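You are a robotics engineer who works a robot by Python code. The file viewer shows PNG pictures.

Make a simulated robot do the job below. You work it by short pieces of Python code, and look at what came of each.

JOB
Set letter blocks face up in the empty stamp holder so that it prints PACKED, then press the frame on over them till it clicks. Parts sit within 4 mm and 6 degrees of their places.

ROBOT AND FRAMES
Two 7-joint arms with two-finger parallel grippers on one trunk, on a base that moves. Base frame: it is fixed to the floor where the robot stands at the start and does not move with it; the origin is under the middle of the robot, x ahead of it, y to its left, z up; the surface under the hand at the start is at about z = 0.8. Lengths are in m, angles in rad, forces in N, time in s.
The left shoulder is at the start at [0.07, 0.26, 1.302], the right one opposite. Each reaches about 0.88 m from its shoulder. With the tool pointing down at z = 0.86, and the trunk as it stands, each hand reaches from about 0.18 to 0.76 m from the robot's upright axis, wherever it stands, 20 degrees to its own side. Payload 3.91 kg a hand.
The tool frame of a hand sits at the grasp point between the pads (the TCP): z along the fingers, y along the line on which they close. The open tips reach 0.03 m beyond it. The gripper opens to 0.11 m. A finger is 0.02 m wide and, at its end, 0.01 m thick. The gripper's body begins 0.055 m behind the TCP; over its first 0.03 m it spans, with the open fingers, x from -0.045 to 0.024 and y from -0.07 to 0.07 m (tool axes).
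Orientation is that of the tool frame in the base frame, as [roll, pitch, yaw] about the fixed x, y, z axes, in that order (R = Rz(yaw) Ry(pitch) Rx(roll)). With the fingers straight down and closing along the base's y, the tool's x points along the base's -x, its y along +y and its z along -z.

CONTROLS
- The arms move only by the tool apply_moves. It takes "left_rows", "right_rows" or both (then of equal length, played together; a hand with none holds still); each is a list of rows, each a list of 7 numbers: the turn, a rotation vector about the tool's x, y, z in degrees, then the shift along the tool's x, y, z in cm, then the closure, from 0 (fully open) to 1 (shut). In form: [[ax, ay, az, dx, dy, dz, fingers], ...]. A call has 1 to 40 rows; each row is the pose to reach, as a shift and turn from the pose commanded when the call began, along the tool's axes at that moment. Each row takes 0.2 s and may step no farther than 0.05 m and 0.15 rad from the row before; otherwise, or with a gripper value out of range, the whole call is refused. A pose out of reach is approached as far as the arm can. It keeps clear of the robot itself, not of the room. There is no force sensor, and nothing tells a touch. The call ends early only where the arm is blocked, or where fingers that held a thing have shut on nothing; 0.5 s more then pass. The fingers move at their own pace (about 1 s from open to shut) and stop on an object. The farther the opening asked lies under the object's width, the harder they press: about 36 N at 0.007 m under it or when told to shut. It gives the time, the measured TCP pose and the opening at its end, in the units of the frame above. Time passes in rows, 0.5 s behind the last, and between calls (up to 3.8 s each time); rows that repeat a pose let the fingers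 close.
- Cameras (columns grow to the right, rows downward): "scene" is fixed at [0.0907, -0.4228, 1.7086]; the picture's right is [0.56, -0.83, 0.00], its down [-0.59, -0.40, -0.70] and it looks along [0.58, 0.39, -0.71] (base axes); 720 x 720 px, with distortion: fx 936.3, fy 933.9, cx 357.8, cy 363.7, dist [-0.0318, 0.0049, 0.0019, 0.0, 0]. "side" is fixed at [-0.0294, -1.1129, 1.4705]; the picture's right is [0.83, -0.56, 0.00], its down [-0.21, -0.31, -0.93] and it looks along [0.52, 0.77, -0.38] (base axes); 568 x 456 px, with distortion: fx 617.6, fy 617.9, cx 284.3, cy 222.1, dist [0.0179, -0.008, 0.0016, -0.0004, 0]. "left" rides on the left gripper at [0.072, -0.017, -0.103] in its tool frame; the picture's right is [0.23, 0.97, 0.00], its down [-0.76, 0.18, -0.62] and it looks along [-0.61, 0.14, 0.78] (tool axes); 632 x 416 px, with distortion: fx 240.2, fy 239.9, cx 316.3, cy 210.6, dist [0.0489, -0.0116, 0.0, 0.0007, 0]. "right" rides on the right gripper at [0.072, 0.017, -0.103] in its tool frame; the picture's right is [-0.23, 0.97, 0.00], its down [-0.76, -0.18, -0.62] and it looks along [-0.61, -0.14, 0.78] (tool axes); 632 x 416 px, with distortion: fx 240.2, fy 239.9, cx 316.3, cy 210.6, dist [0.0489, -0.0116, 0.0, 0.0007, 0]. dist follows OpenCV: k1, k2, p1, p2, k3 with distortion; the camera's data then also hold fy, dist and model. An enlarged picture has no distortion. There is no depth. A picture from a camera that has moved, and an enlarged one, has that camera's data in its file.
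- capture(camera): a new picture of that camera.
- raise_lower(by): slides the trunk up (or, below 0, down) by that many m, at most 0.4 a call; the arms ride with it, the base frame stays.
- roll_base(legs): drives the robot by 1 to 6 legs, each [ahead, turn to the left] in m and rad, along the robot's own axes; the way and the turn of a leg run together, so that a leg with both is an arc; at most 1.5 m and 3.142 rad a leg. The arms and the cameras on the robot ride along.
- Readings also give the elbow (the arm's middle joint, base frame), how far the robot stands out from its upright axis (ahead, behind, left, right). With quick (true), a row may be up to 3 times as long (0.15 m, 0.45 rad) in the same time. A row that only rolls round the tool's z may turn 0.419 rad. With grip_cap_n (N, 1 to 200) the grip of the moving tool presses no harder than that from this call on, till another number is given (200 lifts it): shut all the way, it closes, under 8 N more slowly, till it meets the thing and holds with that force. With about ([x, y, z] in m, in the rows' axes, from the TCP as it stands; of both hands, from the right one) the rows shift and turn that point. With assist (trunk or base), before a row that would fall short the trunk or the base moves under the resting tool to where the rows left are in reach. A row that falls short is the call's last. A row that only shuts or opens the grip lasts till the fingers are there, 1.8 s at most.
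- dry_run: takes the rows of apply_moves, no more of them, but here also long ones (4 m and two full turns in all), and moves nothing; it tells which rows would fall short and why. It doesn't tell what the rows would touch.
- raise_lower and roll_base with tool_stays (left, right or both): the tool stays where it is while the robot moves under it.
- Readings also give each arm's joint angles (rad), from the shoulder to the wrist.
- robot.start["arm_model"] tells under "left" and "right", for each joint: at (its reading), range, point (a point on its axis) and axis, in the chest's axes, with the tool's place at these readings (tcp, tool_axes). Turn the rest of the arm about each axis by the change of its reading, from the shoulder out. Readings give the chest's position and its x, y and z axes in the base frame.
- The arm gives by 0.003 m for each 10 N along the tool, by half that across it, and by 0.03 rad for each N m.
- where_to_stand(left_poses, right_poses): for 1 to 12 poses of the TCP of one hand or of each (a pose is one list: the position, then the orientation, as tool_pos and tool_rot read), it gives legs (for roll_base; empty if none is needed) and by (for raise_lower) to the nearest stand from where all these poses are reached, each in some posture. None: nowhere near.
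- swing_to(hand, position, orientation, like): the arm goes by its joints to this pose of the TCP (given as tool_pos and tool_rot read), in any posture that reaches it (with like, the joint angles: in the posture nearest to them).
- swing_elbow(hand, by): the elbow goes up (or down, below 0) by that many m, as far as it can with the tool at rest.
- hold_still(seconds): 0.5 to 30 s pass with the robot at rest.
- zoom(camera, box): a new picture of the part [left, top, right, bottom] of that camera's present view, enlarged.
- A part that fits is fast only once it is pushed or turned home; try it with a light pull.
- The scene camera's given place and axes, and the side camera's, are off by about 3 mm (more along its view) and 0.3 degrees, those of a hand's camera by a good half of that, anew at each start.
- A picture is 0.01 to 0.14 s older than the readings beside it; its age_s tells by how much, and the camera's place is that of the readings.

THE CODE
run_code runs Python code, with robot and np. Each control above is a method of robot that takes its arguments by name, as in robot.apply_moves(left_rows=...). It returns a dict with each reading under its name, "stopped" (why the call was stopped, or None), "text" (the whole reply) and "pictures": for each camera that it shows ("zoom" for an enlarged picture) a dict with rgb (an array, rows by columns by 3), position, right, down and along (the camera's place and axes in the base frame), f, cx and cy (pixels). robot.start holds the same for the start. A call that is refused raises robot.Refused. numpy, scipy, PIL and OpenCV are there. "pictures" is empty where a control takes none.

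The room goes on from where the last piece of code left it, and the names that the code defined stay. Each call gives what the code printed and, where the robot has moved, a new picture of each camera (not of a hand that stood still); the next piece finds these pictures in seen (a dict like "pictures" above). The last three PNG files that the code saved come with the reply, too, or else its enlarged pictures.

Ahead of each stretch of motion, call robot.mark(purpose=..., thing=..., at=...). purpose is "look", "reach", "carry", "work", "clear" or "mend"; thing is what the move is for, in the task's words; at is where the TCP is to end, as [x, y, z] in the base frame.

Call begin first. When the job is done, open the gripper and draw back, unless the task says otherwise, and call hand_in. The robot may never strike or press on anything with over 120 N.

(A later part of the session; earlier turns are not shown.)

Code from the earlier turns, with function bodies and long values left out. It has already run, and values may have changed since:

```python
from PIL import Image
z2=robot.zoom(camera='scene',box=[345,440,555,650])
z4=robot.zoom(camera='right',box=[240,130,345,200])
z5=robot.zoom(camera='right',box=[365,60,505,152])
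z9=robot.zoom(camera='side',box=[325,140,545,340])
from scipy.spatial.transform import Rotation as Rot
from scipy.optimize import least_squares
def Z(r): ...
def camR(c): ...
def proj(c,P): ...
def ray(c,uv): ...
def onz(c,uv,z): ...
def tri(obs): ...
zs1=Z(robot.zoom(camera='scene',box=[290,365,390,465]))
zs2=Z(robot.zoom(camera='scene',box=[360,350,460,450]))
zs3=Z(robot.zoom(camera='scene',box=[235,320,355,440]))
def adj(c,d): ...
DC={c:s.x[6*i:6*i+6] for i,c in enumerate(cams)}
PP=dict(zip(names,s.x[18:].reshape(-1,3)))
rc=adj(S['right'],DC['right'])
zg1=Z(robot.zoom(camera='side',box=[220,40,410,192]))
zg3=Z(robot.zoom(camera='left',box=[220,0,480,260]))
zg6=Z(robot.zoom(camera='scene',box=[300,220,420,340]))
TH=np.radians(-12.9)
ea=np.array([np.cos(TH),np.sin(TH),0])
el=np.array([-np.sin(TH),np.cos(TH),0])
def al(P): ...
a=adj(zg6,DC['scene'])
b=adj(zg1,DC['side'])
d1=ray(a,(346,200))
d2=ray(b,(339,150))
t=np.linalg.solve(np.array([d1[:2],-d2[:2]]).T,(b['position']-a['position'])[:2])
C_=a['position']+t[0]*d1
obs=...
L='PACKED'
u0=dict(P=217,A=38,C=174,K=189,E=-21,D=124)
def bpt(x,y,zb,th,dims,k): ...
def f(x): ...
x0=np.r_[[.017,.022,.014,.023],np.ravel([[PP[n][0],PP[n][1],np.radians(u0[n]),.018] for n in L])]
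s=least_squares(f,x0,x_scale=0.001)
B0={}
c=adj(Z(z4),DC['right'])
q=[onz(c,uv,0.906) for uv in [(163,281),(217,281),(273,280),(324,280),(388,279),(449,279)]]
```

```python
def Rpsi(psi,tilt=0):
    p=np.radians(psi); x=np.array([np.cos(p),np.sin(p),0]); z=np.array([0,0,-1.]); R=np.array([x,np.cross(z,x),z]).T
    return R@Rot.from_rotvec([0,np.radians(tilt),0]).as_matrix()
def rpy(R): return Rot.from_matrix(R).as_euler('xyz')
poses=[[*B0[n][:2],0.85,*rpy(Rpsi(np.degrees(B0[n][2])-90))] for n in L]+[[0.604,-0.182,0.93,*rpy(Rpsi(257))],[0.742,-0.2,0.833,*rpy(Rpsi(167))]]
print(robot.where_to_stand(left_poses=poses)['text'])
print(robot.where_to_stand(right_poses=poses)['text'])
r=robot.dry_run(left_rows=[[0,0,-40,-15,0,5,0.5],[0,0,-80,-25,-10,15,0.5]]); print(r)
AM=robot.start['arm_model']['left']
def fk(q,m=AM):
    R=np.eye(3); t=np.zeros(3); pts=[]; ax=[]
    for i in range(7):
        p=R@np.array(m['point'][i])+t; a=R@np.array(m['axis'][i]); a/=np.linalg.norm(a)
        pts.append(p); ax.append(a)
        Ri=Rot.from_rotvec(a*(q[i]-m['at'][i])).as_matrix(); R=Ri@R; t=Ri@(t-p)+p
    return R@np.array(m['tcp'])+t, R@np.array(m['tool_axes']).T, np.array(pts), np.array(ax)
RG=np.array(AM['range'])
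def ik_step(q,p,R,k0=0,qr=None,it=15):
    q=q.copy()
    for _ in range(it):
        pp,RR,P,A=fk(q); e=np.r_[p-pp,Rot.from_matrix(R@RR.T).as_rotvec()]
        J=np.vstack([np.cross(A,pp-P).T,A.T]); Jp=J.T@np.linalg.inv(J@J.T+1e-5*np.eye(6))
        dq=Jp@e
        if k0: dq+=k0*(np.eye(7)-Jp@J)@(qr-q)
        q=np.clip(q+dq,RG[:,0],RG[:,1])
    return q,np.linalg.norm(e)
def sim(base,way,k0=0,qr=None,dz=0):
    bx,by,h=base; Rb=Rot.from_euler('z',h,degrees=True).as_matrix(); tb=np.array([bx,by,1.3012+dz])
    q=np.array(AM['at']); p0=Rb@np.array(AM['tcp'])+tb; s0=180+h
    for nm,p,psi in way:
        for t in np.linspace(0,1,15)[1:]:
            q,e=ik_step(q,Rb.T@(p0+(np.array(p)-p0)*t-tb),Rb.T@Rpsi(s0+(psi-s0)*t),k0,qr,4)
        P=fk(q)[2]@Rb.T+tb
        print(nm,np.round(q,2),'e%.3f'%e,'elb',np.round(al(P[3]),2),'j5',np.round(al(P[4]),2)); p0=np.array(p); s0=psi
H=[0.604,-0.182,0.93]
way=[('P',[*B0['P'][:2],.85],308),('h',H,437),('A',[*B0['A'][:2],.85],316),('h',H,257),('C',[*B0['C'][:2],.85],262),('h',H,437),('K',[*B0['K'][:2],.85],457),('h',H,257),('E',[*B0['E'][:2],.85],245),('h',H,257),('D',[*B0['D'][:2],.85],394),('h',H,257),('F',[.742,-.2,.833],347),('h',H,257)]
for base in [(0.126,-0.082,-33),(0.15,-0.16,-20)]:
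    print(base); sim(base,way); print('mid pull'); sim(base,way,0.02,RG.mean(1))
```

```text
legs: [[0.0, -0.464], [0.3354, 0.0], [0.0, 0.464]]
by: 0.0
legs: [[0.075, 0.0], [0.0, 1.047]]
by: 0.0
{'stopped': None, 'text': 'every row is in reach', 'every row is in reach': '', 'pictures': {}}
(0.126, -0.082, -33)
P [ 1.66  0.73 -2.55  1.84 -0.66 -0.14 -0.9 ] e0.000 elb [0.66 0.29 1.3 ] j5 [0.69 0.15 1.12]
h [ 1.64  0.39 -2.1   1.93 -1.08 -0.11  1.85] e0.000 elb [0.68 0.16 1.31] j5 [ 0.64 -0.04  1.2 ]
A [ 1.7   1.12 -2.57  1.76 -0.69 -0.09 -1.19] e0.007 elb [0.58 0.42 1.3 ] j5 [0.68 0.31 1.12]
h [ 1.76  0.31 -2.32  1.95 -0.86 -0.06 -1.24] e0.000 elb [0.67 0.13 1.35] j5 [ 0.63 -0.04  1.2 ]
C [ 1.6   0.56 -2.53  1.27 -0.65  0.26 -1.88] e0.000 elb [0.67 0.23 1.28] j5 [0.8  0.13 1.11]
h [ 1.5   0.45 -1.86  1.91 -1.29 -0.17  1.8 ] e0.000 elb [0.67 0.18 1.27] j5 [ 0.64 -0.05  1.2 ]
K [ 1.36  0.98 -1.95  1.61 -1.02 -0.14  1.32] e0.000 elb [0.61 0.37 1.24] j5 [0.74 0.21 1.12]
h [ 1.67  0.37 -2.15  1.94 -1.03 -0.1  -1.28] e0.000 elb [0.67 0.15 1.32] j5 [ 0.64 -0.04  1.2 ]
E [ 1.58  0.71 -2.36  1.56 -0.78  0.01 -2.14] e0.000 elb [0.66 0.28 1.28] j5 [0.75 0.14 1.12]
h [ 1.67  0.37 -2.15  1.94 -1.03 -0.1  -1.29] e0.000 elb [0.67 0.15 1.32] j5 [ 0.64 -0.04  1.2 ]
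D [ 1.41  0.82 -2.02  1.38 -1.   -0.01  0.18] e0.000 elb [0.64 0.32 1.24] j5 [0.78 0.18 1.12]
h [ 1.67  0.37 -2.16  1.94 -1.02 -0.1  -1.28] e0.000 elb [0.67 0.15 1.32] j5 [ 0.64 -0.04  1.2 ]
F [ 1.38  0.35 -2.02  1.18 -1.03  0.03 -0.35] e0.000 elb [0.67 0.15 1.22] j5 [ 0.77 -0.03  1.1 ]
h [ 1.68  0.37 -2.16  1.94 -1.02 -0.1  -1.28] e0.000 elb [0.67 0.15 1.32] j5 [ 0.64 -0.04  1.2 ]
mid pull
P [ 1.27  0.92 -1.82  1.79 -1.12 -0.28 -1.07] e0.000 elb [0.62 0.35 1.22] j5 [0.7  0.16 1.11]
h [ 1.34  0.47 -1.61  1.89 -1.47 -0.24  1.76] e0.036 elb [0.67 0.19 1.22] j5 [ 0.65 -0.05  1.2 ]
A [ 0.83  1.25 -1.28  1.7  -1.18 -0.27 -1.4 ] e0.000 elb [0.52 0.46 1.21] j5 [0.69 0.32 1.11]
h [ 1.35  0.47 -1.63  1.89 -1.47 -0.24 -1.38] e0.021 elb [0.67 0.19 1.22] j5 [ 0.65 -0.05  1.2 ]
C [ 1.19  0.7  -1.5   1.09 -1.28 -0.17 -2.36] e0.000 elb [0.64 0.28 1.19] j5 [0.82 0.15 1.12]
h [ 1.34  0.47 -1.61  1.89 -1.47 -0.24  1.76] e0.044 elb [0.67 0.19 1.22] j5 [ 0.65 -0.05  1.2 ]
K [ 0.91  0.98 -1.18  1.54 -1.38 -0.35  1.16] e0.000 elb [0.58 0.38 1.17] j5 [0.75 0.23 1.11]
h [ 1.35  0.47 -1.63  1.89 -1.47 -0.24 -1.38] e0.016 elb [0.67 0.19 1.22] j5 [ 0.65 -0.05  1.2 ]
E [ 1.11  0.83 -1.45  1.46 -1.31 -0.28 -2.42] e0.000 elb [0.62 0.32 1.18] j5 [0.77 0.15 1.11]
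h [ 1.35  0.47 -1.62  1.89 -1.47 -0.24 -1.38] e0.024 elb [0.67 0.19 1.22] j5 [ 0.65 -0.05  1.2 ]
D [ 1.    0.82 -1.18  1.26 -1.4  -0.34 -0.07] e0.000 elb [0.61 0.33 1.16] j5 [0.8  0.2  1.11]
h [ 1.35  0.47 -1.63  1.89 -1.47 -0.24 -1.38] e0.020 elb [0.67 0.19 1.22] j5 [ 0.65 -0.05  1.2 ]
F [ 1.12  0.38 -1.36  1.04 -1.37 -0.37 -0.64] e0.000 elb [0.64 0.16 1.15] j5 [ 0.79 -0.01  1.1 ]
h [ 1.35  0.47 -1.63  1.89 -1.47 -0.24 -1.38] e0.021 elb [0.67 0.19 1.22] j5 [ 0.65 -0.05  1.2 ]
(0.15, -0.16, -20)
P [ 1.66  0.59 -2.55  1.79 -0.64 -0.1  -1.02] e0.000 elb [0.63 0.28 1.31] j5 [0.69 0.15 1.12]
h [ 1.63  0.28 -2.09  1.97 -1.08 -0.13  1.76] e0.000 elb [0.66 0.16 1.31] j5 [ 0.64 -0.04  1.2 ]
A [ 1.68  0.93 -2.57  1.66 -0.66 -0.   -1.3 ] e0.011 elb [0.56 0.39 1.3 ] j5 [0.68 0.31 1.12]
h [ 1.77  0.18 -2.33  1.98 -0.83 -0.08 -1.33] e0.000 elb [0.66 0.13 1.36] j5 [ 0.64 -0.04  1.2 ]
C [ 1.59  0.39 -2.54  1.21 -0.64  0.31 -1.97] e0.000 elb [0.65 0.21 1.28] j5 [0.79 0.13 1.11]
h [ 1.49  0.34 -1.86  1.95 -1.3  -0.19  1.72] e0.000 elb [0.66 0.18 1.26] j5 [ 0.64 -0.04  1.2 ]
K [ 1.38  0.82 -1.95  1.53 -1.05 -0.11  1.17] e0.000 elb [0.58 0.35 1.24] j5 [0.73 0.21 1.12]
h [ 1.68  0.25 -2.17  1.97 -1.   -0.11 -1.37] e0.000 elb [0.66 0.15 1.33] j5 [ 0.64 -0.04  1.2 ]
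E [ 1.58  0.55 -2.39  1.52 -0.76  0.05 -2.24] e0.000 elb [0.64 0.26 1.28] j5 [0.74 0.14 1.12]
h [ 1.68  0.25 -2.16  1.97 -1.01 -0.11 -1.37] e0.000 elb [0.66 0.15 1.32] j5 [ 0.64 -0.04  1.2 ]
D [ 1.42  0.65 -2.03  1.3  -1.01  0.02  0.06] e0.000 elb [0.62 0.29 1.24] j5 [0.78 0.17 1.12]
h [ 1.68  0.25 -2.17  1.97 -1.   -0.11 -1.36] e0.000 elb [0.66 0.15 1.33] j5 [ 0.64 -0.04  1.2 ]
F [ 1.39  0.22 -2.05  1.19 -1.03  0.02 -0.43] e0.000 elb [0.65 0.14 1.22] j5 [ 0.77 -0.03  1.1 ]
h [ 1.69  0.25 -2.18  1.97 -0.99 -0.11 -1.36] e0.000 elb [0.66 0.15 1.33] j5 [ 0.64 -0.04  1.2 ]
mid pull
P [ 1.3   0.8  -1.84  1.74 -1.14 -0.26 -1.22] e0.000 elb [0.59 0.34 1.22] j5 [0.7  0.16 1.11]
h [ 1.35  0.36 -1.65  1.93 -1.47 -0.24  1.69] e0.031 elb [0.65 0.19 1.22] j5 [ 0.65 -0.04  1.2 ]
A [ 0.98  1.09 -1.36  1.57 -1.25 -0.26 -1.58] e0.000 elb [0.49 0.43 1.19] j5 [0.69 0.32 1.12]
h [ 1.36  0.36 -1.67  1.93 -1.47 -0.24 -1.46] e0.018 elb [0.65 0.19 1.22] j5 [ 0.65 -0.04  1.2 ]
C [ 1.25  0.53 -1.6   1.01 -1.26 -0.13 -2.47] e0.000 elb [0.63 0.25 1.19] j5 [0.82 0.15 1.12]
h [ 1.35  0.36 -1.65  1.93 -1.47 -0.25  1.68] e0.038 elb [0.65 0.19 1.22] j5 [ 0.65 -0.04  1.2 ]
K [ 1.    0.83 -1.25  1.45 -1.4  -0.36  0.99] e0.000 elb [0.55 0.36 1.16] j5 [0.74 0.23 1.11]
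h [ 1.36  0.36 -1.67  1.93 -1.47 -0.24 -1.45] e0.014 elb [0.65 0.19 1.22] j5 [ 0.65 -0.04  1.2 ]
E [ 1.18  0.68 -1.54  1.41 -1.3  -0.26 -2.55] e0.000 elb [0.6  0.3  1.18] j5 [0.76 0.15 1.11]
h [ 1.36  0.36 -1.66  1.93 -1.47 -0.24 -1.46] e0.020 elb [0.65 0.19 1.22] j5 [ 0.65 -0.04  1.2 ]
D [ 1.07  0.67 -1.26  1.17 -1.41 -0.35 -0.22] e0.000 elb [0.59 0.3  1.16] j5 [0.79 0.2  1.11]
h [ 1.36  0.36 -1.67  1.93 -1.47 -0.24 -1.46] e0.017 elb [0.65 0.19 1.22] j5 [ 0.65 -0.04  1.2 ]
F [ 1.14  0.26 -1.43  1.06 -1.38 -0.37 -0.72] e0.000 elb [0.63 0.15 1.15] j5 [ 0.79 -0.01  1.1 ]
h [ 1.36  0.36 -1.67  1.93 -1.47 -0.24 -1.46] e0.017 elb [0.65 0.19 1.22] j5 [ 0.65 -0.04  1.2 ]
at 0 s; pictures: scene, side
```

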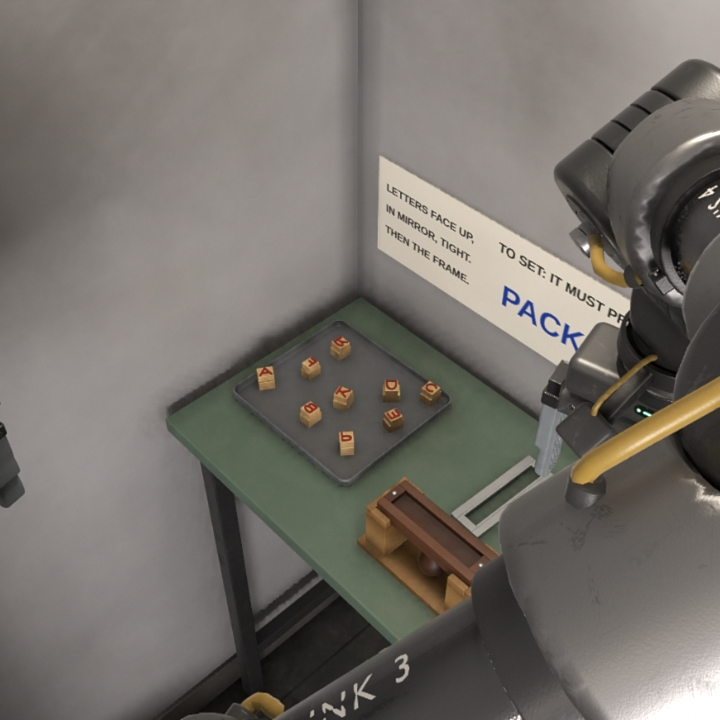

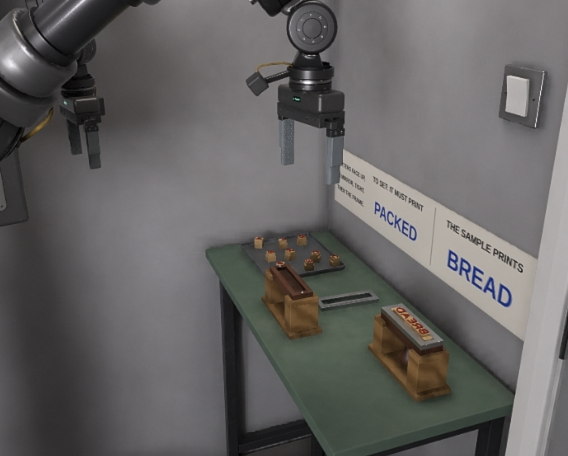

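```python
for ab,lb,h,dz in [(0.18,-0.31,-5,0),(0.16,-0.28,-12,0)]:
    b=ab*ea+lb*el; base=(b[0],b[1],h-12.9)
    print(base); sim(base,way[:6]+way[-4:],dz=dz); print('mid pull'); sim(base,way[:6]+way[-4:],0.01,RG.mean(1),dz=dz)
print([al(onz(rc,uv,0)) for uv in [(215,92),(75,90),(0,0),(0,80),(100,0),(200,0)]])
zz=robot.zoom(camera='right',box=[0,0,260,260])
```

```text
(np.float64(0.10624947899102498), np.float64(-0.34236099108124995), -17.9)
P [ 1.65  0.93 -2.53  1.55 -0.68  0.06 -1.53] e0.000 elb [0.54 0.21 1.3 ] j5 [0.68 0.15 1.12]
h [ 1.64  0.76 -2.13  2.07 -1.1  -0.19  1.33] e0.000 elb [0.58 0.16 1.31] j5 [ 0.64 -0.04  1.2 ]
A [ 1.58  1.04 -2.57  1.14 -0.63  0.36 -1.74] e0.002 elb [0.51 0.24 1.28] j5 [0.67 0.28 1.11]
h [ 1.82  0.65 -2.45  2.08 -0.84 -0.15 -1.77] e0.000 elb [0.6  0.13 1.36] j5 [ 0.64 -0.04  1.2 ]
C [ 1.51  0.59 -2.56  0.92 -0.64  0.5  -2.35] e0.000 elb [0.61 0.11 1.26] j5 [0.79 0.11 1.11]
h [ 1.5   0.81 -1.89  2.06 -1.26 -0.22  1.31] e0.000 elb [0.57 0.17 1.27] j5 [ 0.65 -0.04  1.2 ]
D [ 1.41  0.78 -2.12  0.94 -0.94  0.27 -0.38] e0.000 elb [0.57 0.16 1.24] j5 [0.77 0.16 1.11]
h [ 1.76  0.69 -2.34  2.08 -0.93 -0.16 -1.78] e0.000 elb [0.59 0.14 1.34] j5 [ 0.64 -0.04  1.2 ]
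F [ 1.44  0.54 -2.14  1.29 -0.92  0.05 -0.69] e0.000 elb [0.62 0.09 1.24] j5 [ 0.76 -0.03  1.1 ]
h [ 1.77  0.69 -2.35  2.08 -0.92 -0.16 -1.78] e0.000 elb [0.6  0.14 1.34] j5 [ 0.64 -0.04  1.2 ]
mid pull
P [ 1.55  0.99 -2.31  1.54 -0.81  0.01 -1.61] e0.000 elb [0.52 0.23 1.28] j5 [0.68 0.15 1.12]
h [ 1.29  0.83 -1.57  2.05 -1.47 -0.26  1.29] e0.008 elb [0.56 0.18 1.22] j5 [ 0.65 -0.04  1.2 ]
A [ 1.09  1.13 -1.52  0.98 -1.13  0.04 -2.17] e0.000 elb [0.47 0.26 1.21] j5 [0.68 0.3  1.12]
h [ 1.27  0.83 -1.53  2.04 -1.47 -0.27 -1.86] e0.043 elb [0.56 0.18 1.22] j5 [ 0.65 -0.04  1.2 ]
C [ 1.24  0.62 -1.62  0.58 -1.22  0.05 -3.  ] e0.000 elb [0.6  0.11 1.2 ] j5 [0.82 0.13 1.12]
h [ 1.26  0.83 -1.52  2.04 -1.47 -0.27  1.28] e0.047 elb [0.56 0.18 1.22] j5 [ 0.65 -0.04  1.2 ]
D [ 1.17  0.79 -1.46  0.77 -1.25 -0.07 -0.7 ] e0.000 elb [0.56 0.17 1.19] j5 [0.78 0.18 1.12]
h [ 1.27  0.83 -1.54  2.04 -1.47 -0.26 -1.86] e0.032 elb [0.56 0.18 1.22] j5 [ 0.65 -0.04  1.2 ]
F [ 1.09  0.59 -1.35  1.15 -1.35 -0.33 -1.01] e0.000 elb [0.58 0.1  1.15] j5 [ 0.78 -0.01  1.1 ]
h [ 1.28  0.83 -1.55  2.04 -1.47 -0.26 -1.86] e0.025 elb [0.56 0.18 1.22] j5 [ 0.65 -0.04  1.2 ]
(np.float64(0.0934517585875291), np.float64(-0.30865315293529433), -24.9)
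P [ 1.67  1.05 -2.53  1.62 -0.69  0.01 -1.49] e0.000 elb [0.55 0.23 1.3 ] j5 [0.68 0.15 1.12]
h [ 1.67  0.83 -2.17  2.11 -1.08 -0.2   1.41] e0.000 elb [0.6  0.16 1.31] j5 [ 0.64 -0.04  1.2 ]
A [ 1.62  1.19 -2.57  1.24 -0.65  0.28 -1.72] e0.001 elb [0.51 0.26 1.28] j5 [0.67 0.29 1.11]
h [ 1.81  0.74 -2.44  2.12 -0.87 -0.18 -1.7 ] e0.000 elb [0.62 0.13 1.35] j5 [ 0.64 -0.04  1.2 ]
C [ 1.54  0.72 -2.53  1.02 -0.65  0.43 -2.32] e0.000 elb [0.62 0.13 1.27] j5 [0.79 0.11 1.11]
h [ 1.52  0.88 -1.93  2.1  -1.24 -0.23  1.39] e0.000 elb [0.6  0.17 1.28] j5 [ 0.65 -0.04  1.2 ]
D [ 1.42  0.92 -2.13  1.07 -0.91  0.22 -0.29] e0.000 elb [0.58 0.19 1.25] j5 [0.77 0.16 1.12]
h [ 1.76  0.78 -2.33  2.11 -0.95 -0.19 -1.71] e0.000 elb [0.61 0.15 1.33] j5 [ 0.64 -0.04  1.2 ]
F [ 1.44  0.65 -2.15  1.35 -0.91  0.03 -0.62] e0.000 elb [0.63 0.1  1.24] j5 [ 0.77 -0.03  1.1 ]
h [ 1.77  0.78 -2.35  2.11 -0.94 -0.19 -1.71] e0.000 elb [0.61 0.14 1.34] j5 [ 0.64 -0.04  1.2 ]
mid pull
P [ 1.55  1.11 -2.31  1.61 -0.82 -0.03 -1.56] e0.000 elb [0.54 0.24 1.28] j5 [0.68 0.15 1.12]
h [ 1.27  0.91 -1.56  2.09 -1.47 -0.27  1.37] e0.000 elb [0.58 0.18 1.23] j5 [ 0.65 -0.04  1.19]
A [ 0.95  1.27 -1.42  1.13 -1.09  0.03 -2.06] e0.000 elb [0.47 0.28 1.22] j5 [0.68 0.3  1.12]
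h [ 1.23  0.91 -1.48  2.08 -1.47 -0.27 -1.78] e0.055 elb [0.58 0.18 1.22] j5 [ 0.65 -0.04  1.2 ]
C [ 1.18  0.79 -1.5   0.76 -1.23 -0.04 -2.9 ] e0.000 elb [0.6  0.15 1.2 ] j5 [0.82 0.14 1.12]
h [ 1.23  0.91 -1.48  2.08 -1.47 -0.27  1.37] e0.054 elb [0.58 0.18 1.22] j5 [ 0.65 -0.04  1.2 ]
D [ 1.1   0.94 -1.37  0.92 -1.25 -0.1  -0.6 ] e0.000 elb [0.56 0.19 1.19] j5 [0.78 0.18 1.12]
h [ 1.24  0.91 -1.5   2.09 -1.47 -0.27 -1.78] e0.041 elb [0.58 0.18 1.22] j5 [ 0.65 -0.04  1.19]
F [ 1.05  0.69 -1.31  1.22 -1.35 -0.34 -0.93] e0.000 elb [0.59 0.12 1.15] j5 [ 0.78 -0.01  1.1 ]
h [ 1.25  0.91 -1.51  2.09 -1.47 -0.27 -1.78] e0.030 elb [0.58 0.18 1.22] j5 [ 0.65 -0.04  1.19]
[array([ 0.8027, -0.7426,  0.    ]), array([ 0.8028, -1.4118,  0.    ]), array([ 0.4744, -1.5039,  0.    ]), array([ 0.7626, -1.7319,  0.    ]), array([ 0.4734, -1.1063,  0.    ]), array([ 0.4685, -0.7085,  0.    ])]
at 0 s; pictures: 024_zoom.png
```

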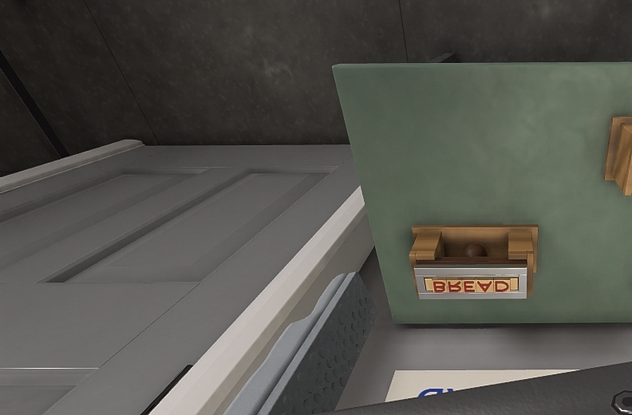

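```python
def endp(legs,x=0,y=0,h=0):
    for d,t in legs:
        if abs(t)<1e-6: x+=d*np.cos(h); y+=d*np.sin(h)
        else: x+=d/t*(np.sin(h+t)-np.sin(h)); y-=d/t*(np.cos(h+t)-np.cos(h))
        h+=t
    return np.array([x,y,h])
goal=np.array([0.098,-0.312,np.radians(-24.9)])
mk=lambda v:[[0.02,v[0]],[v[1],0],[0.08,v[2]]]
s=least_squares(lambda v:endp(mk(v))-goal,[-1.3,0.25,0.9]); legs=[[float(a),float(b)] for a,b in mk(s.x)]; print(legs)
robot.mark(purpose='reach',thing='letter block P',at=[0.697,-0.004,0.851])
r=robot.roll_base(legs=legs); print(r['text'])
```

```text
[[0.02, -1.4140045819635774], [0.24169528052248784, 0.0], [0.08, 0.9794175982169894]]
t: 8.5
left_tool_pos: [0.4084, -0.3506, 1.1493]
left_tool_rot: [-3.141, 0.001, 2.695]
left_gripper_width: 0.11
left_joint angles: [2.595, -0.007, -2.278, 2.503, -0.414, 0.237, -2.456]
left_elbow: [0.4537, -0.2252, 1.6156]
right_tool_pos: [0.3998, -0.8621, 1.2089]
right_tool_rot: [3.141, 0.0, 2.694]
right_gripper_width: 0.11
right_joint angles: [-0.684, 2.527, 0.628, 1.785, -1.094, 0.602, 2.55]
right_elbow: [0.1586, -0.8528, 1.5347]
trunk travel left (down, up): [-0.812, 0.128]
robot x, y, heading: [0.0942, -0.3127, -0.442]
stands out: [0.567, 0.284, 0.329, 0.547]
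chest position: [0.0943, -0.3123, 1.3013]
chest axes: [[0.9016, -0.4325, 0.0], [0.4325, 0.9016, 0.0003], [-0.0002, -0.0002, 1.0]]
at 8 s; pictures: scene, right, left, side
```

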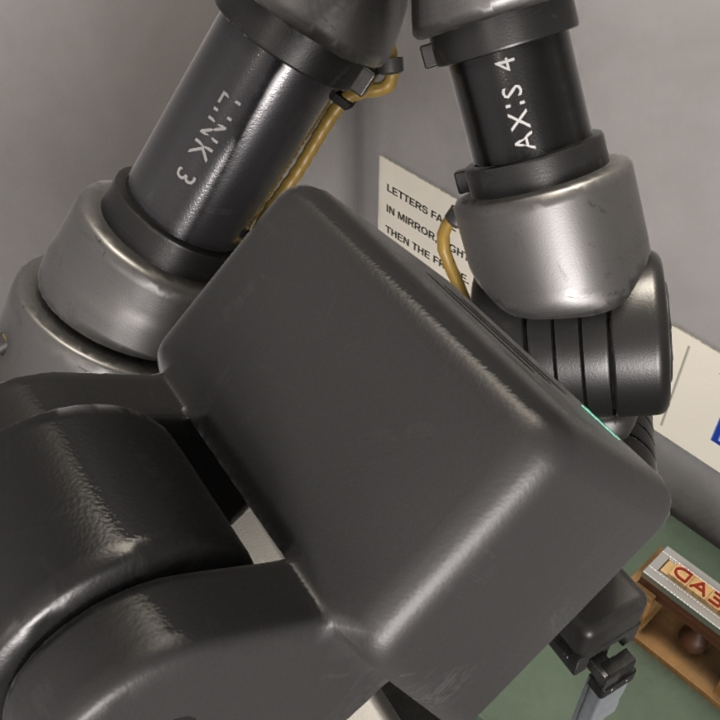

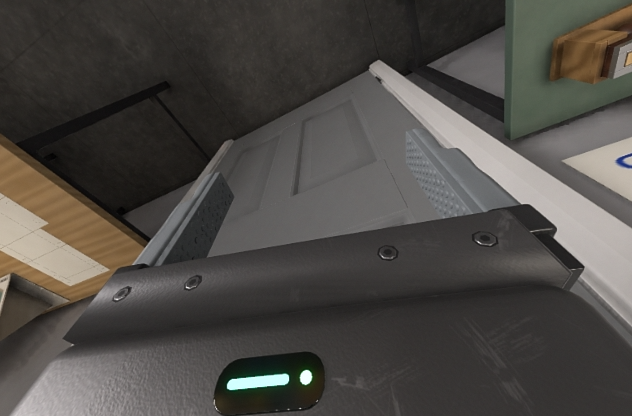

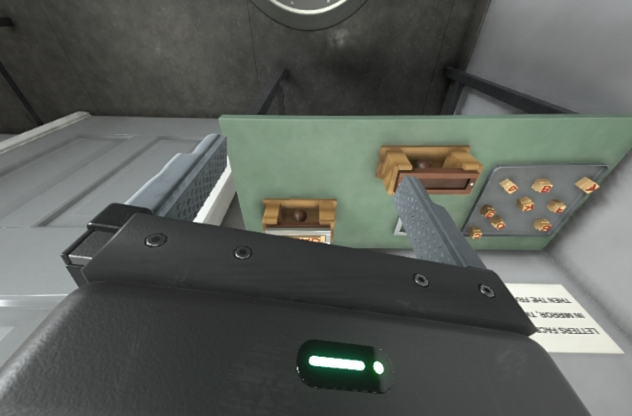

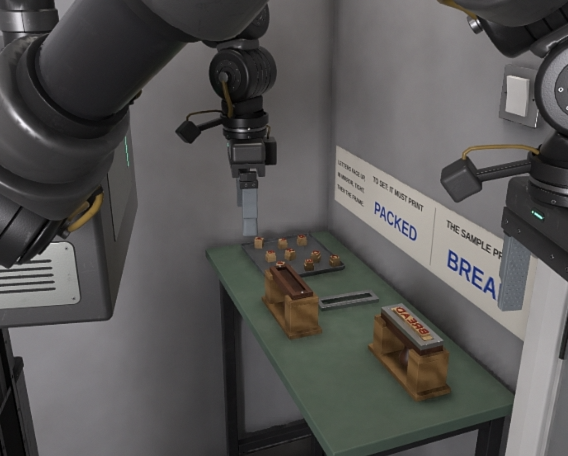

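```python
V0=Z(robot.zoom(camera='left',box=[460,150,610,249]))
V0h=Z(robot.zoom(camera='left',box=[370,135,490,214]))
CP=np.array([0.4083,-0.3518,1.1498]); CPSI=154.4; CT=0.0; CW=0.11
LOG=[]
def bez(P,t):
    P=[np.array(p,float) for p in P]
    while len(P)>1: P=[a+(b-a)*t for a,b in zip(P,P[1:])]
    return P[0]
def plan(ctrl,vmax=0.04,amax=0.135,nmin=2,hold=0):
    # ctrl: control points [x,y,z,psi,width]; smooth curve, eased at both ends
    P=[[*CP,CPSI,CW]]+[list(c) for c in ctrl]
    T=np.linspace(0,1,400); Q=np.array([bez(P,t) for t in T]); d=np.diff(Q,axis=0)
    ds=np.maximum(np.maximum(np.linalg.norm(d[:,:3],axis=1)/vmax,np.abs(np.radians(d[:,3]))/amax),1e-9); S_=np.r_[0,np.cumsum(ds)]
    n=nmin
    while True:
        w=np.array([min(1,(i+1)/2.5,(n-i)/3.0) for i in range(n)])
        if w.sum()>=S_[-1]: break
        n+=1
    ss=np.cumsum(w)/w.sum()*S_[-1]
    out=[bez(P,np.interp(s_,S_,T)) for s_ in ss]
    return out+[out[-1]]*hold
def torows(Q):
    R0=Rpsi(CPSI); rows=[]
    for q in Q:
        rows.append([0.,0.,float(-(q[3]-CPSI)),*map(float,100*R0.T@(np.array(q[:3])-CP)),float(np.clip(1-q[4]/0.11,0,1))])
    return rows
def run(Q,**kw):
    global CP,CPSI,CW,last
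    r=robot.apply_moves(left_rows=torows(Q),**kw); last=r
    q=Q[-1]; CP=np.array(q[:3]); CPSI=q[3]; CW=q[4]
    Rm=Rot.from_euler('xyz',r['left_tool_rot']).as_matrix()
    er=np.degrees(Rot.from_matrix(Rm@Rpsi(CPSI).T).as_rotvec())
    print('t',r['t'],'stopped',r['stopped'],'cmd',CP,round(CPSI,1),'err mm',np.round((np.array(r['left_tool_pos'])-CP)*1000,1),'deg',np.round(er,2),'w',r['left_gripper_width'],'\n  q',r['left_joint angles'],'elbow a,l,z',al(np.array(r['left_elbow'])),'chest',r['chest position'])
    LOG.append((CP.copy(),CPSI,{k:v for k,v in r.items() if k!='pictures'}))
    if r['stopped']: print(r['text'])
    return r
def dry(Q): return robot.dry_run(left_rows=torows(Q))['text']
Qall=plan([[0.59,-0.165,1.01,245,0.06]])+[np.array([0.697,-0.004,0.90,308,0.04]),np.array([0.697,-0.004,0.85,308,0.04])]
print(dry(Qall))
Q=plan([[0.59,-0.165,1.01,245,0.075]])
if dry(Q)=='every row is in reach':
    robot.mark(purpose='reach',thing='letter block P',at=[0.697,-0.004,0.851])
    r=run(Q); print(r['text'],r['pictures'].keys())
```

```text
left hand would fall short: row 2, 3, 4, 5, 6, 7, 8, 9, 10, 11, 12, 13, 14, 15 (row 2: joint 3, 4 at its end (1 is at the shoulder); short by 0.01 m and 0.052 rad; another posture of the arm reaches the last pose; with assist the robot looks for a place from which the rows are in reach)
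at 8 s; pictures: scene, side, 027_zoom.png, 028_zoom.png
```

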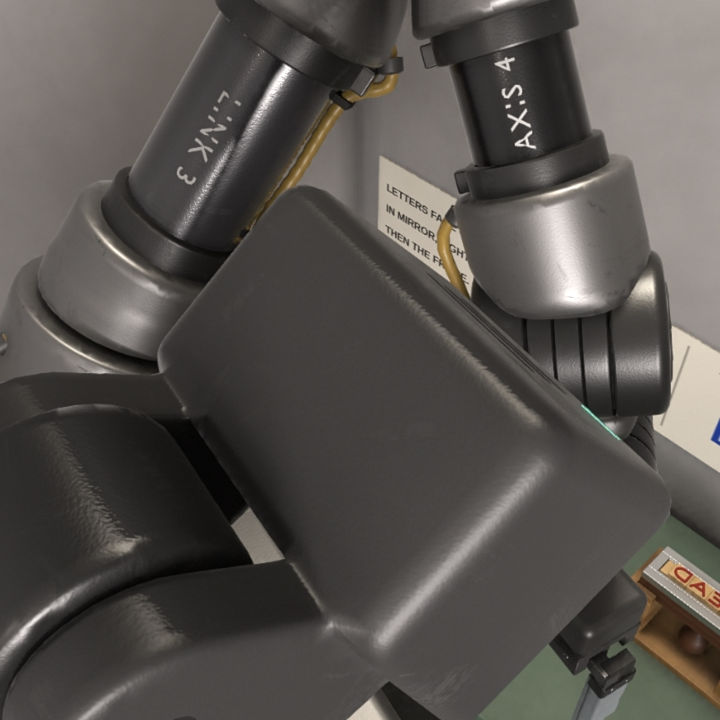

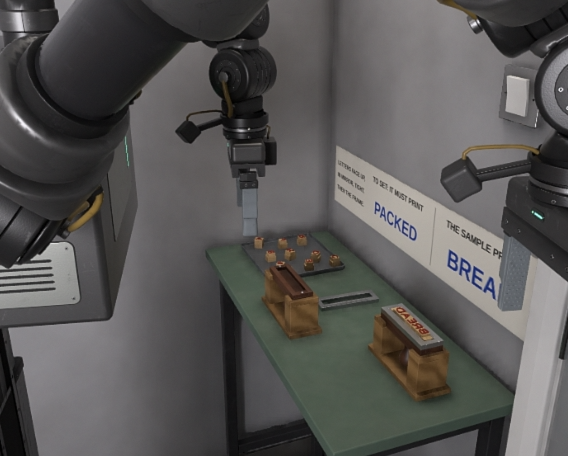

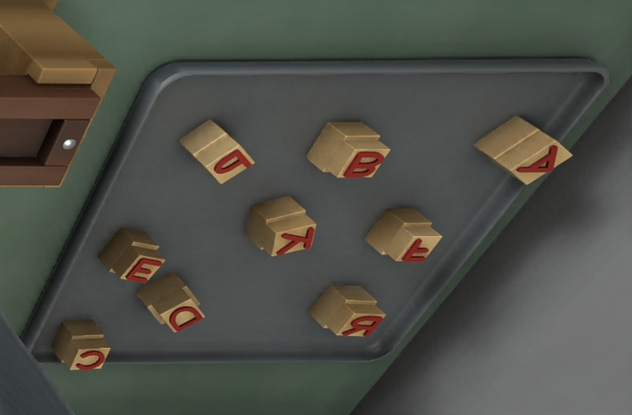

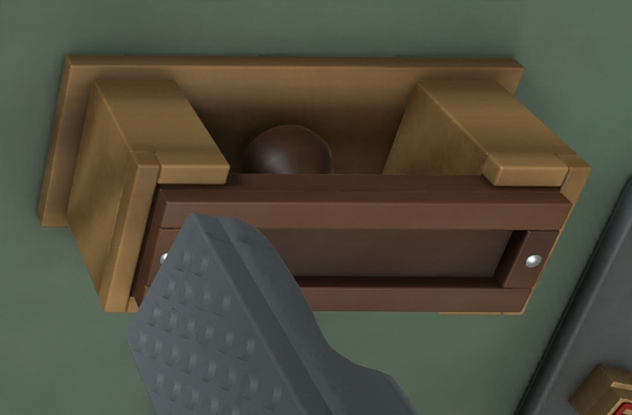

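```python
for c1 in ([0.54,-0.36,1.06,195,0.09],[0.58,-0.40,1.05,195,0.09],[0.50,-0.38,1.0,195,0.09]):
    Q=plan([c1,[0.61,-0.165,1.0,250,0.075]])
    ex=[[0.697,-0.004,0.90,308],[0.697,-0.004,0.85,308],[0.68,-0.03,0.95,330],[0.594,-0.227,0.95,437],[0.594,-0.227,0.93,437],[0.729,0.147,0.9,316],[0.729,0.147,0.85,316],[0.6,-0.21,0.95,257],[0.826,-0.047,0.9,262],[0.826,-0.047,0.85,262],[0.6,-0.19,0.95,437],[0.756,0.041,0.85,457],[0.7,-0.05,0.95,357],[0.605,-0.17,0.95,257],[0.76,-0.032,0.85,245],[0.61,-0.15,0.95,257]]
    print(len(Q),dry(Q)); print(dry(Q+[np.array([*e,0.04]) for e in ex[:10]]))
```

```text
15 every row is in reach
every row is in reach
15 every row is in reach
every row is in reach
15 every row is in reach
every row is in reach
at 8 s; pictures: scene, side
```

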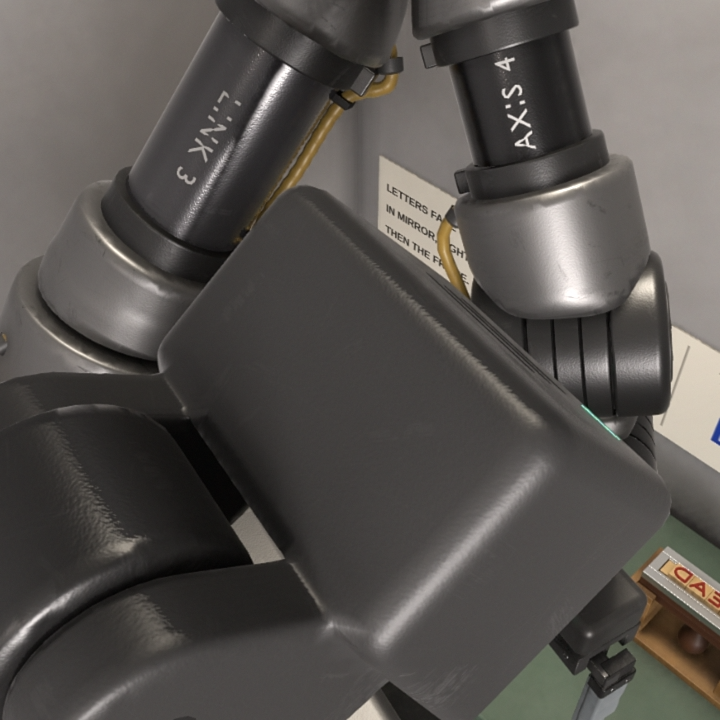

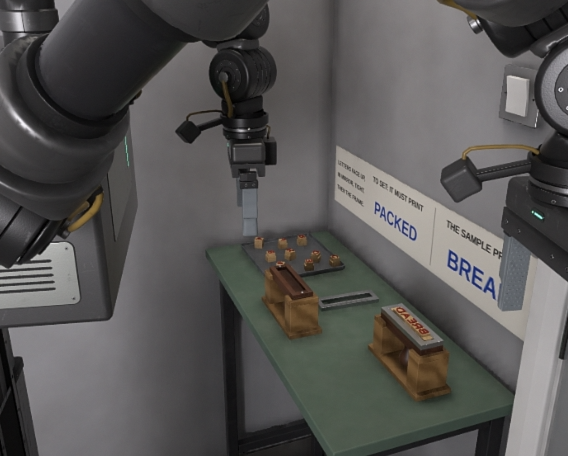

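```python
robot.mark(purpose='reach',thing='letter block P',at=[0.697,-0.004,0.851])
r=run(plan([[0.54,-0.36,1.06,200,0.09],[0.612,-0.16,0.99,257,0.075]])); print(r['text'],r['pictures'].keys())
```

```text
t 12.3 stopped None cmd [ 0.612 -0.16   0.99 ] 257.0 err mm [ 2.2  1.1 -0.1] deg [-0.04  0.1   0.27] w 0.0741 
  q [1.847, 0.953, -2.171, 2.203, -1.173, -0.084, -1.733] elbow a,l,z [0.5823 0.1891 1.3505] chest [0.0948, -0.3119, 1.3009]
t: 12.3
left_tool_pos: [0.6142, -0.1589, 0.9899]
left_tool_rot: [3.14, -0.001, -1.793]
left_gripper_width: 0.0741
left_joint angles: [1.847, 0.953, -2.171, 2.203, -1.173, -0.084, -1.733]
left_elbow: [0.6098, 0.0543, 1.3505]
right_tool_pos: [0.4003, -0.8618, 1.209]
right_tool_rot: [3.141, 0.0, 2.694]
right_gripper_width: 0.11
right_joint angles: [-0.682, 2.527, 0.628, 1.785, -1.094, 0.602, 2.548]
right_elbow: [0.1565, -0.8535, 1.5323]
left joints allow a turn about the tool's z of: [1.222, -4.712]
trunk travel left (down, up): [-0.812, 0.128]
robot x, y, heading: [0.0942, -0.3127, -0.442]
stands out: [0.568, 0.284, 0.631, 0.546]
chest position: [0.0948, -0.3119, 1.3009]
chest axes: [[0.9016, -0.4325, -0.0002], [0.4325, 0.9016, -0.0001], [0.0002, 0.0, 1.0]] dict_keys([])
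at 12 s; pictures: scene, left, side
```

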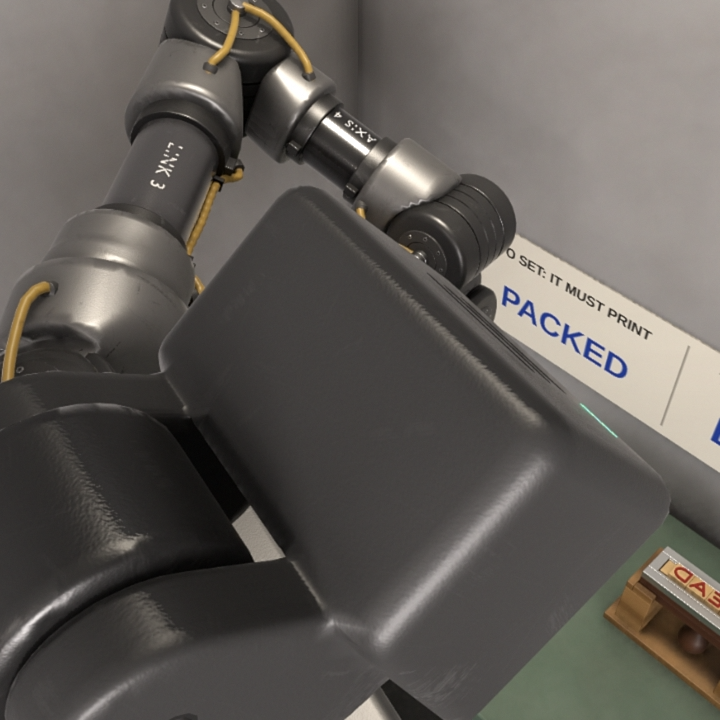

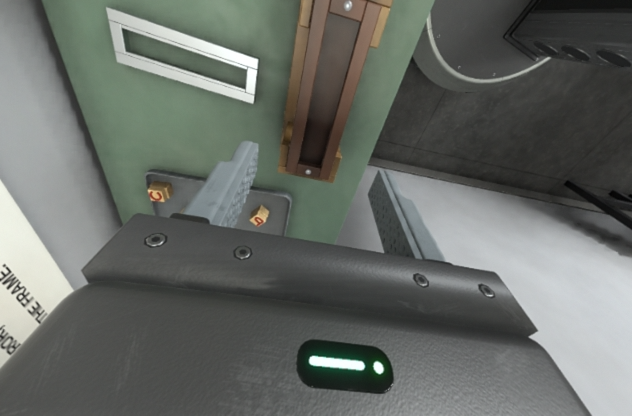

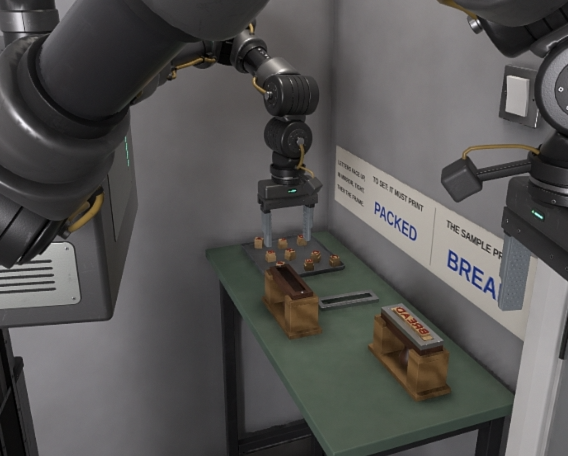

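```python
def zl(box,cam='left'): return Z(robot.zoom(camera=cam,box=[int(round(b)) for b in box]))
V1a=zl([262,0,414,100]); V1b=zl([240,90,392,190]); V1f=zl([98,0,268,112]); V1g=zl([190,125,430,283]); V1c=zl([135,150,287,250]); V1=seen['left']
for n,v in (('a',V1a),('b',V1b),('f',V1f)): Image.fromarray(v['rgb']).resize((1264,830),Image.BICUBIC).save(f'v1{n}.png'); print({a:b for a,b in v.items() if a!='rgb'},v['rgb'].shape)
```

```text
{'position': array([ 0.6131, -0.2323,  1.0941]), 'right': array([-1.    , -0.0079,  0.0029]), 'down': array([-0.0044,  0.7831,  0.6218]), 'along': array([-0.0072,  0.6218, -0.7831]), 'f': 1013.9, 'cx': 226.7, 'cy': 868.4, 'age_s': 0.032} (415, 632, 3)
{'position': array([ 0.6131, -0.2323,  1.0941]), 'right': array([-1.    , -0.0079,  0.0029]), 'down': array([-0.0044,  0.7831,  0.6218]), 'along': array([-0.0072,  0.6218, -0.7831]), 'f': 1003.8, 'cx': 317.4, 'cy': 499.8, 'age_s': 0.032} (415, 632, 3)
{'position': array([ 0.6131, -0.2323,  1.0941]), 'right': array([-1.    , -0.0079,  0.0029]), 'down': array([-0.0044,  0.7831,  0.6218]), 'along': array([-0.0072,  0.6218, -0.7831]), 'f': 912.6, 'cx': 806.5, 'cy': 777.5, 'age_s': 0.032} (415, 632, 3)
at 12 s; pictures: v1a.png, v1b.png, v1f.png
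```

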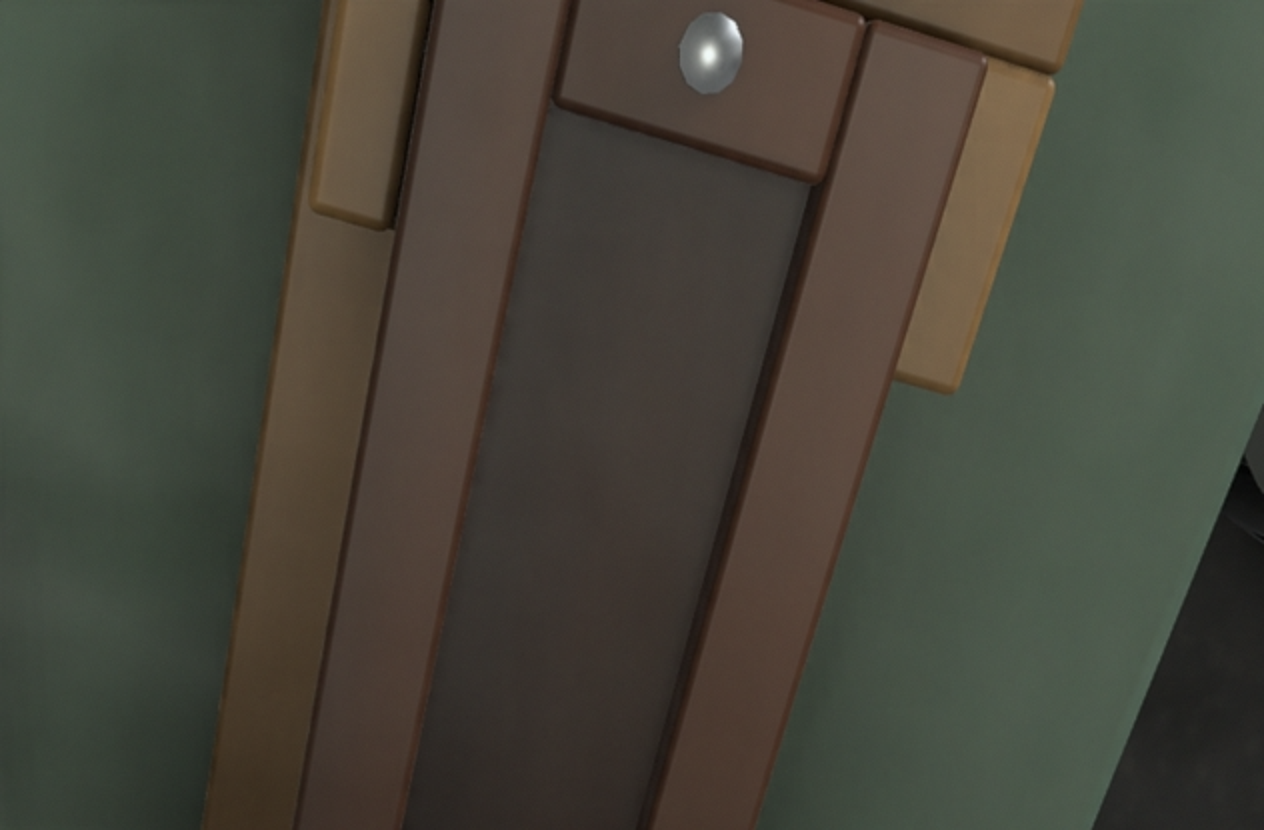

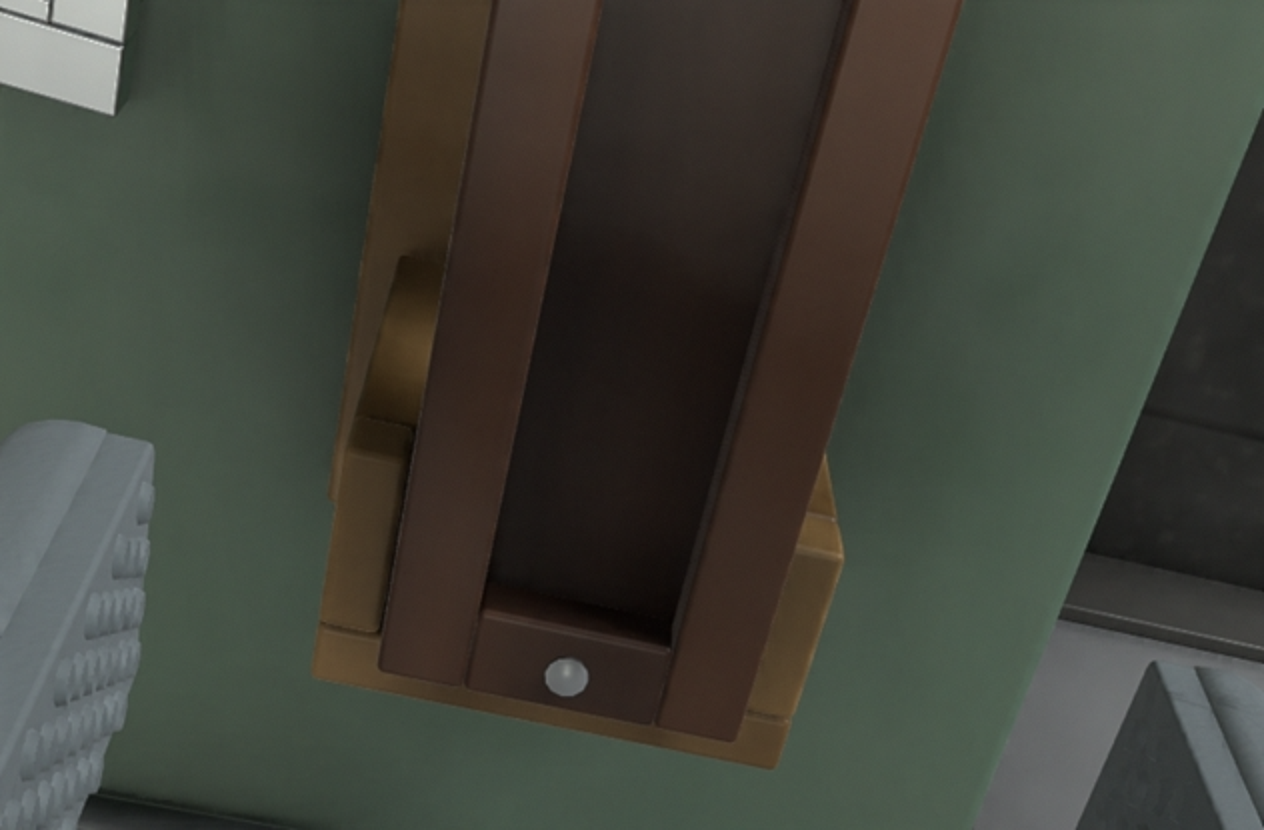

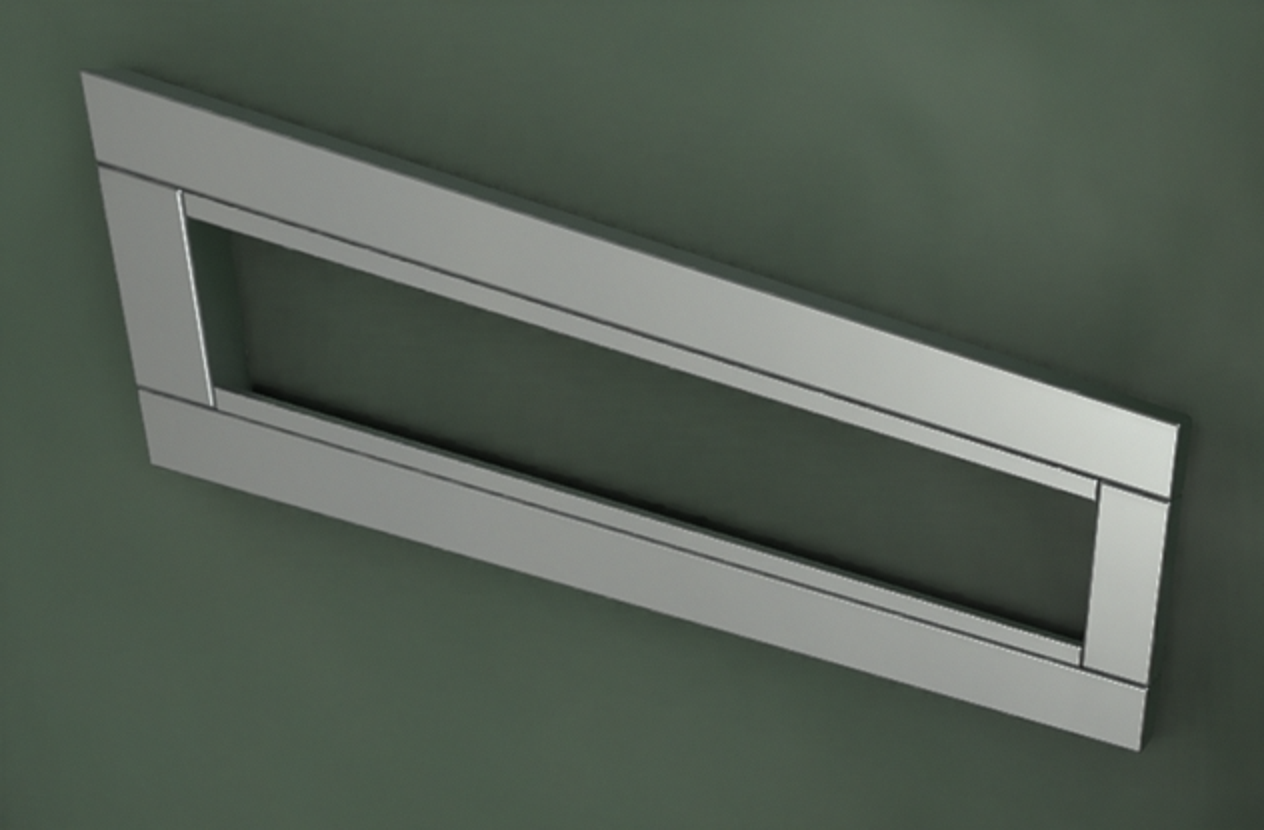

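```python
h2=lambda uv:((uv[0]+.5)/2-.5,(uv[1]+.5)/2-.5)
print('balls',tri([(V1b,h2((566,677))),(V0h,(533.5,261))]), onz(V1a,h2((711,53)),0.892),onz(V1b,h2((566,677)),0.892))
for nm,v,uv in [('in far -y',V1a,(552,106)),('in near -y',V1a,(822,188)),('out near -y',V1a,(989,56)),('seam near -y',V1a,(868,18)),('in far +y',V1b,(482,612)),('in near +y',V1b,(672,649)),('out far +y',V1b,(378,670)),('out near +y',V1b,(738,742)),('seam far +y',V1b,(466,687)),('seam near +y',V1b,(656,725))]:
    print(nm,al(onz(v,h2(uv),0.891)))
F=[onz(V1f,h2(uv),0.8105) for uv in [(80,71),(1180,424),(1141,751),(151,463)]]; print(F,[np.linalg.norm(F[i]-F[(i+1)%4]) for i in range(4)],np.mean(F,0),np.degrees(np.arctan2(*(F[0]+F[3]-F[1]-F[2])[[1,0]])))
F=[onz(V1f,h2(uv),0.8105) for uv in [(187,216),(1098,500),(1083,649),(213,386)]]; print([np.linalg.norm(F[i]-F[(i+1)%4]) for i in range(4)])
F=[onz(V1f,h2(uv),0.8105) for uv in [(183,190),(1099,481),(1082,667),(215,408)]]; print([np.linalg.norm(F[i]-F[(i+1)%4]) for i in range(4)])
for n,v in (('g',V1g),('c',V1c)): Image.fromarray(v['rgb']).resize((1264,830),Image.BICUBIC).save(f'v1{n}.png')
print(proj(V1c,[*B0['P'][:2],0.828])*2,proj(V1c,[*B0['C'][:2],0.828])*2)
```

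```text
balls (array([ 0.6195, -0.1197,  0.8922]), array([0.6, 0.6])) [ 0.5928 -0.2369  0.892 ] [ 0.6195 -0.1188  0.892 ]
in far -y [ 0.6418 -0.0927  0.891 ]
in near -y [ 0.6195 -0.0928  0.891 ]
out near -y [ 0.6097 -0.1034  0.891 ]
seam near -y [ 0.6196 -0.1034  0.891 ]
in far +y [0.6412 0.0172 0.891 ]
in near +y [0.6194 0.0168 0.891 ]
out far +y [0.6514 0.0271 0.891 ]
out near +y [0.6089 0.0269 0.891 ]
seam far +y [0.6412 0.027  0.891 ]
seam near +y [0.6188 0.0268 0.891 ]
[array([ 0.7968, -0.2342,  0.8105]), array([ 0.6696, -0.1988,  0.8105]), array([ 0.6811, -0.1576,  0.8105]), array([ 0.8083, -0.1933,  0.8105])] [np.float64(0.13202839360261498), np.float64(0.04274866980044462), np.float64(0.13208877410588613), np.float64(0.04248487110995333)] [ 0.7389 -0.1959  0.8105] -15.602260962219841
[np.float64(0.1128358305651984), np.float64(0.019302805801143075), np.float64(0.11292887349548546), np.float64(0.018772679812061977)]
[np.float64(0.1127062346327406), np.float64(0.024030178664723286), np.float64(0.11322572850001496), np.float64(0.02410575273786602)]
[[996.9998 576.2648]] [[158.2531 368.3417]]
at 12 s; pictures: v1g.png, v1c.png
```

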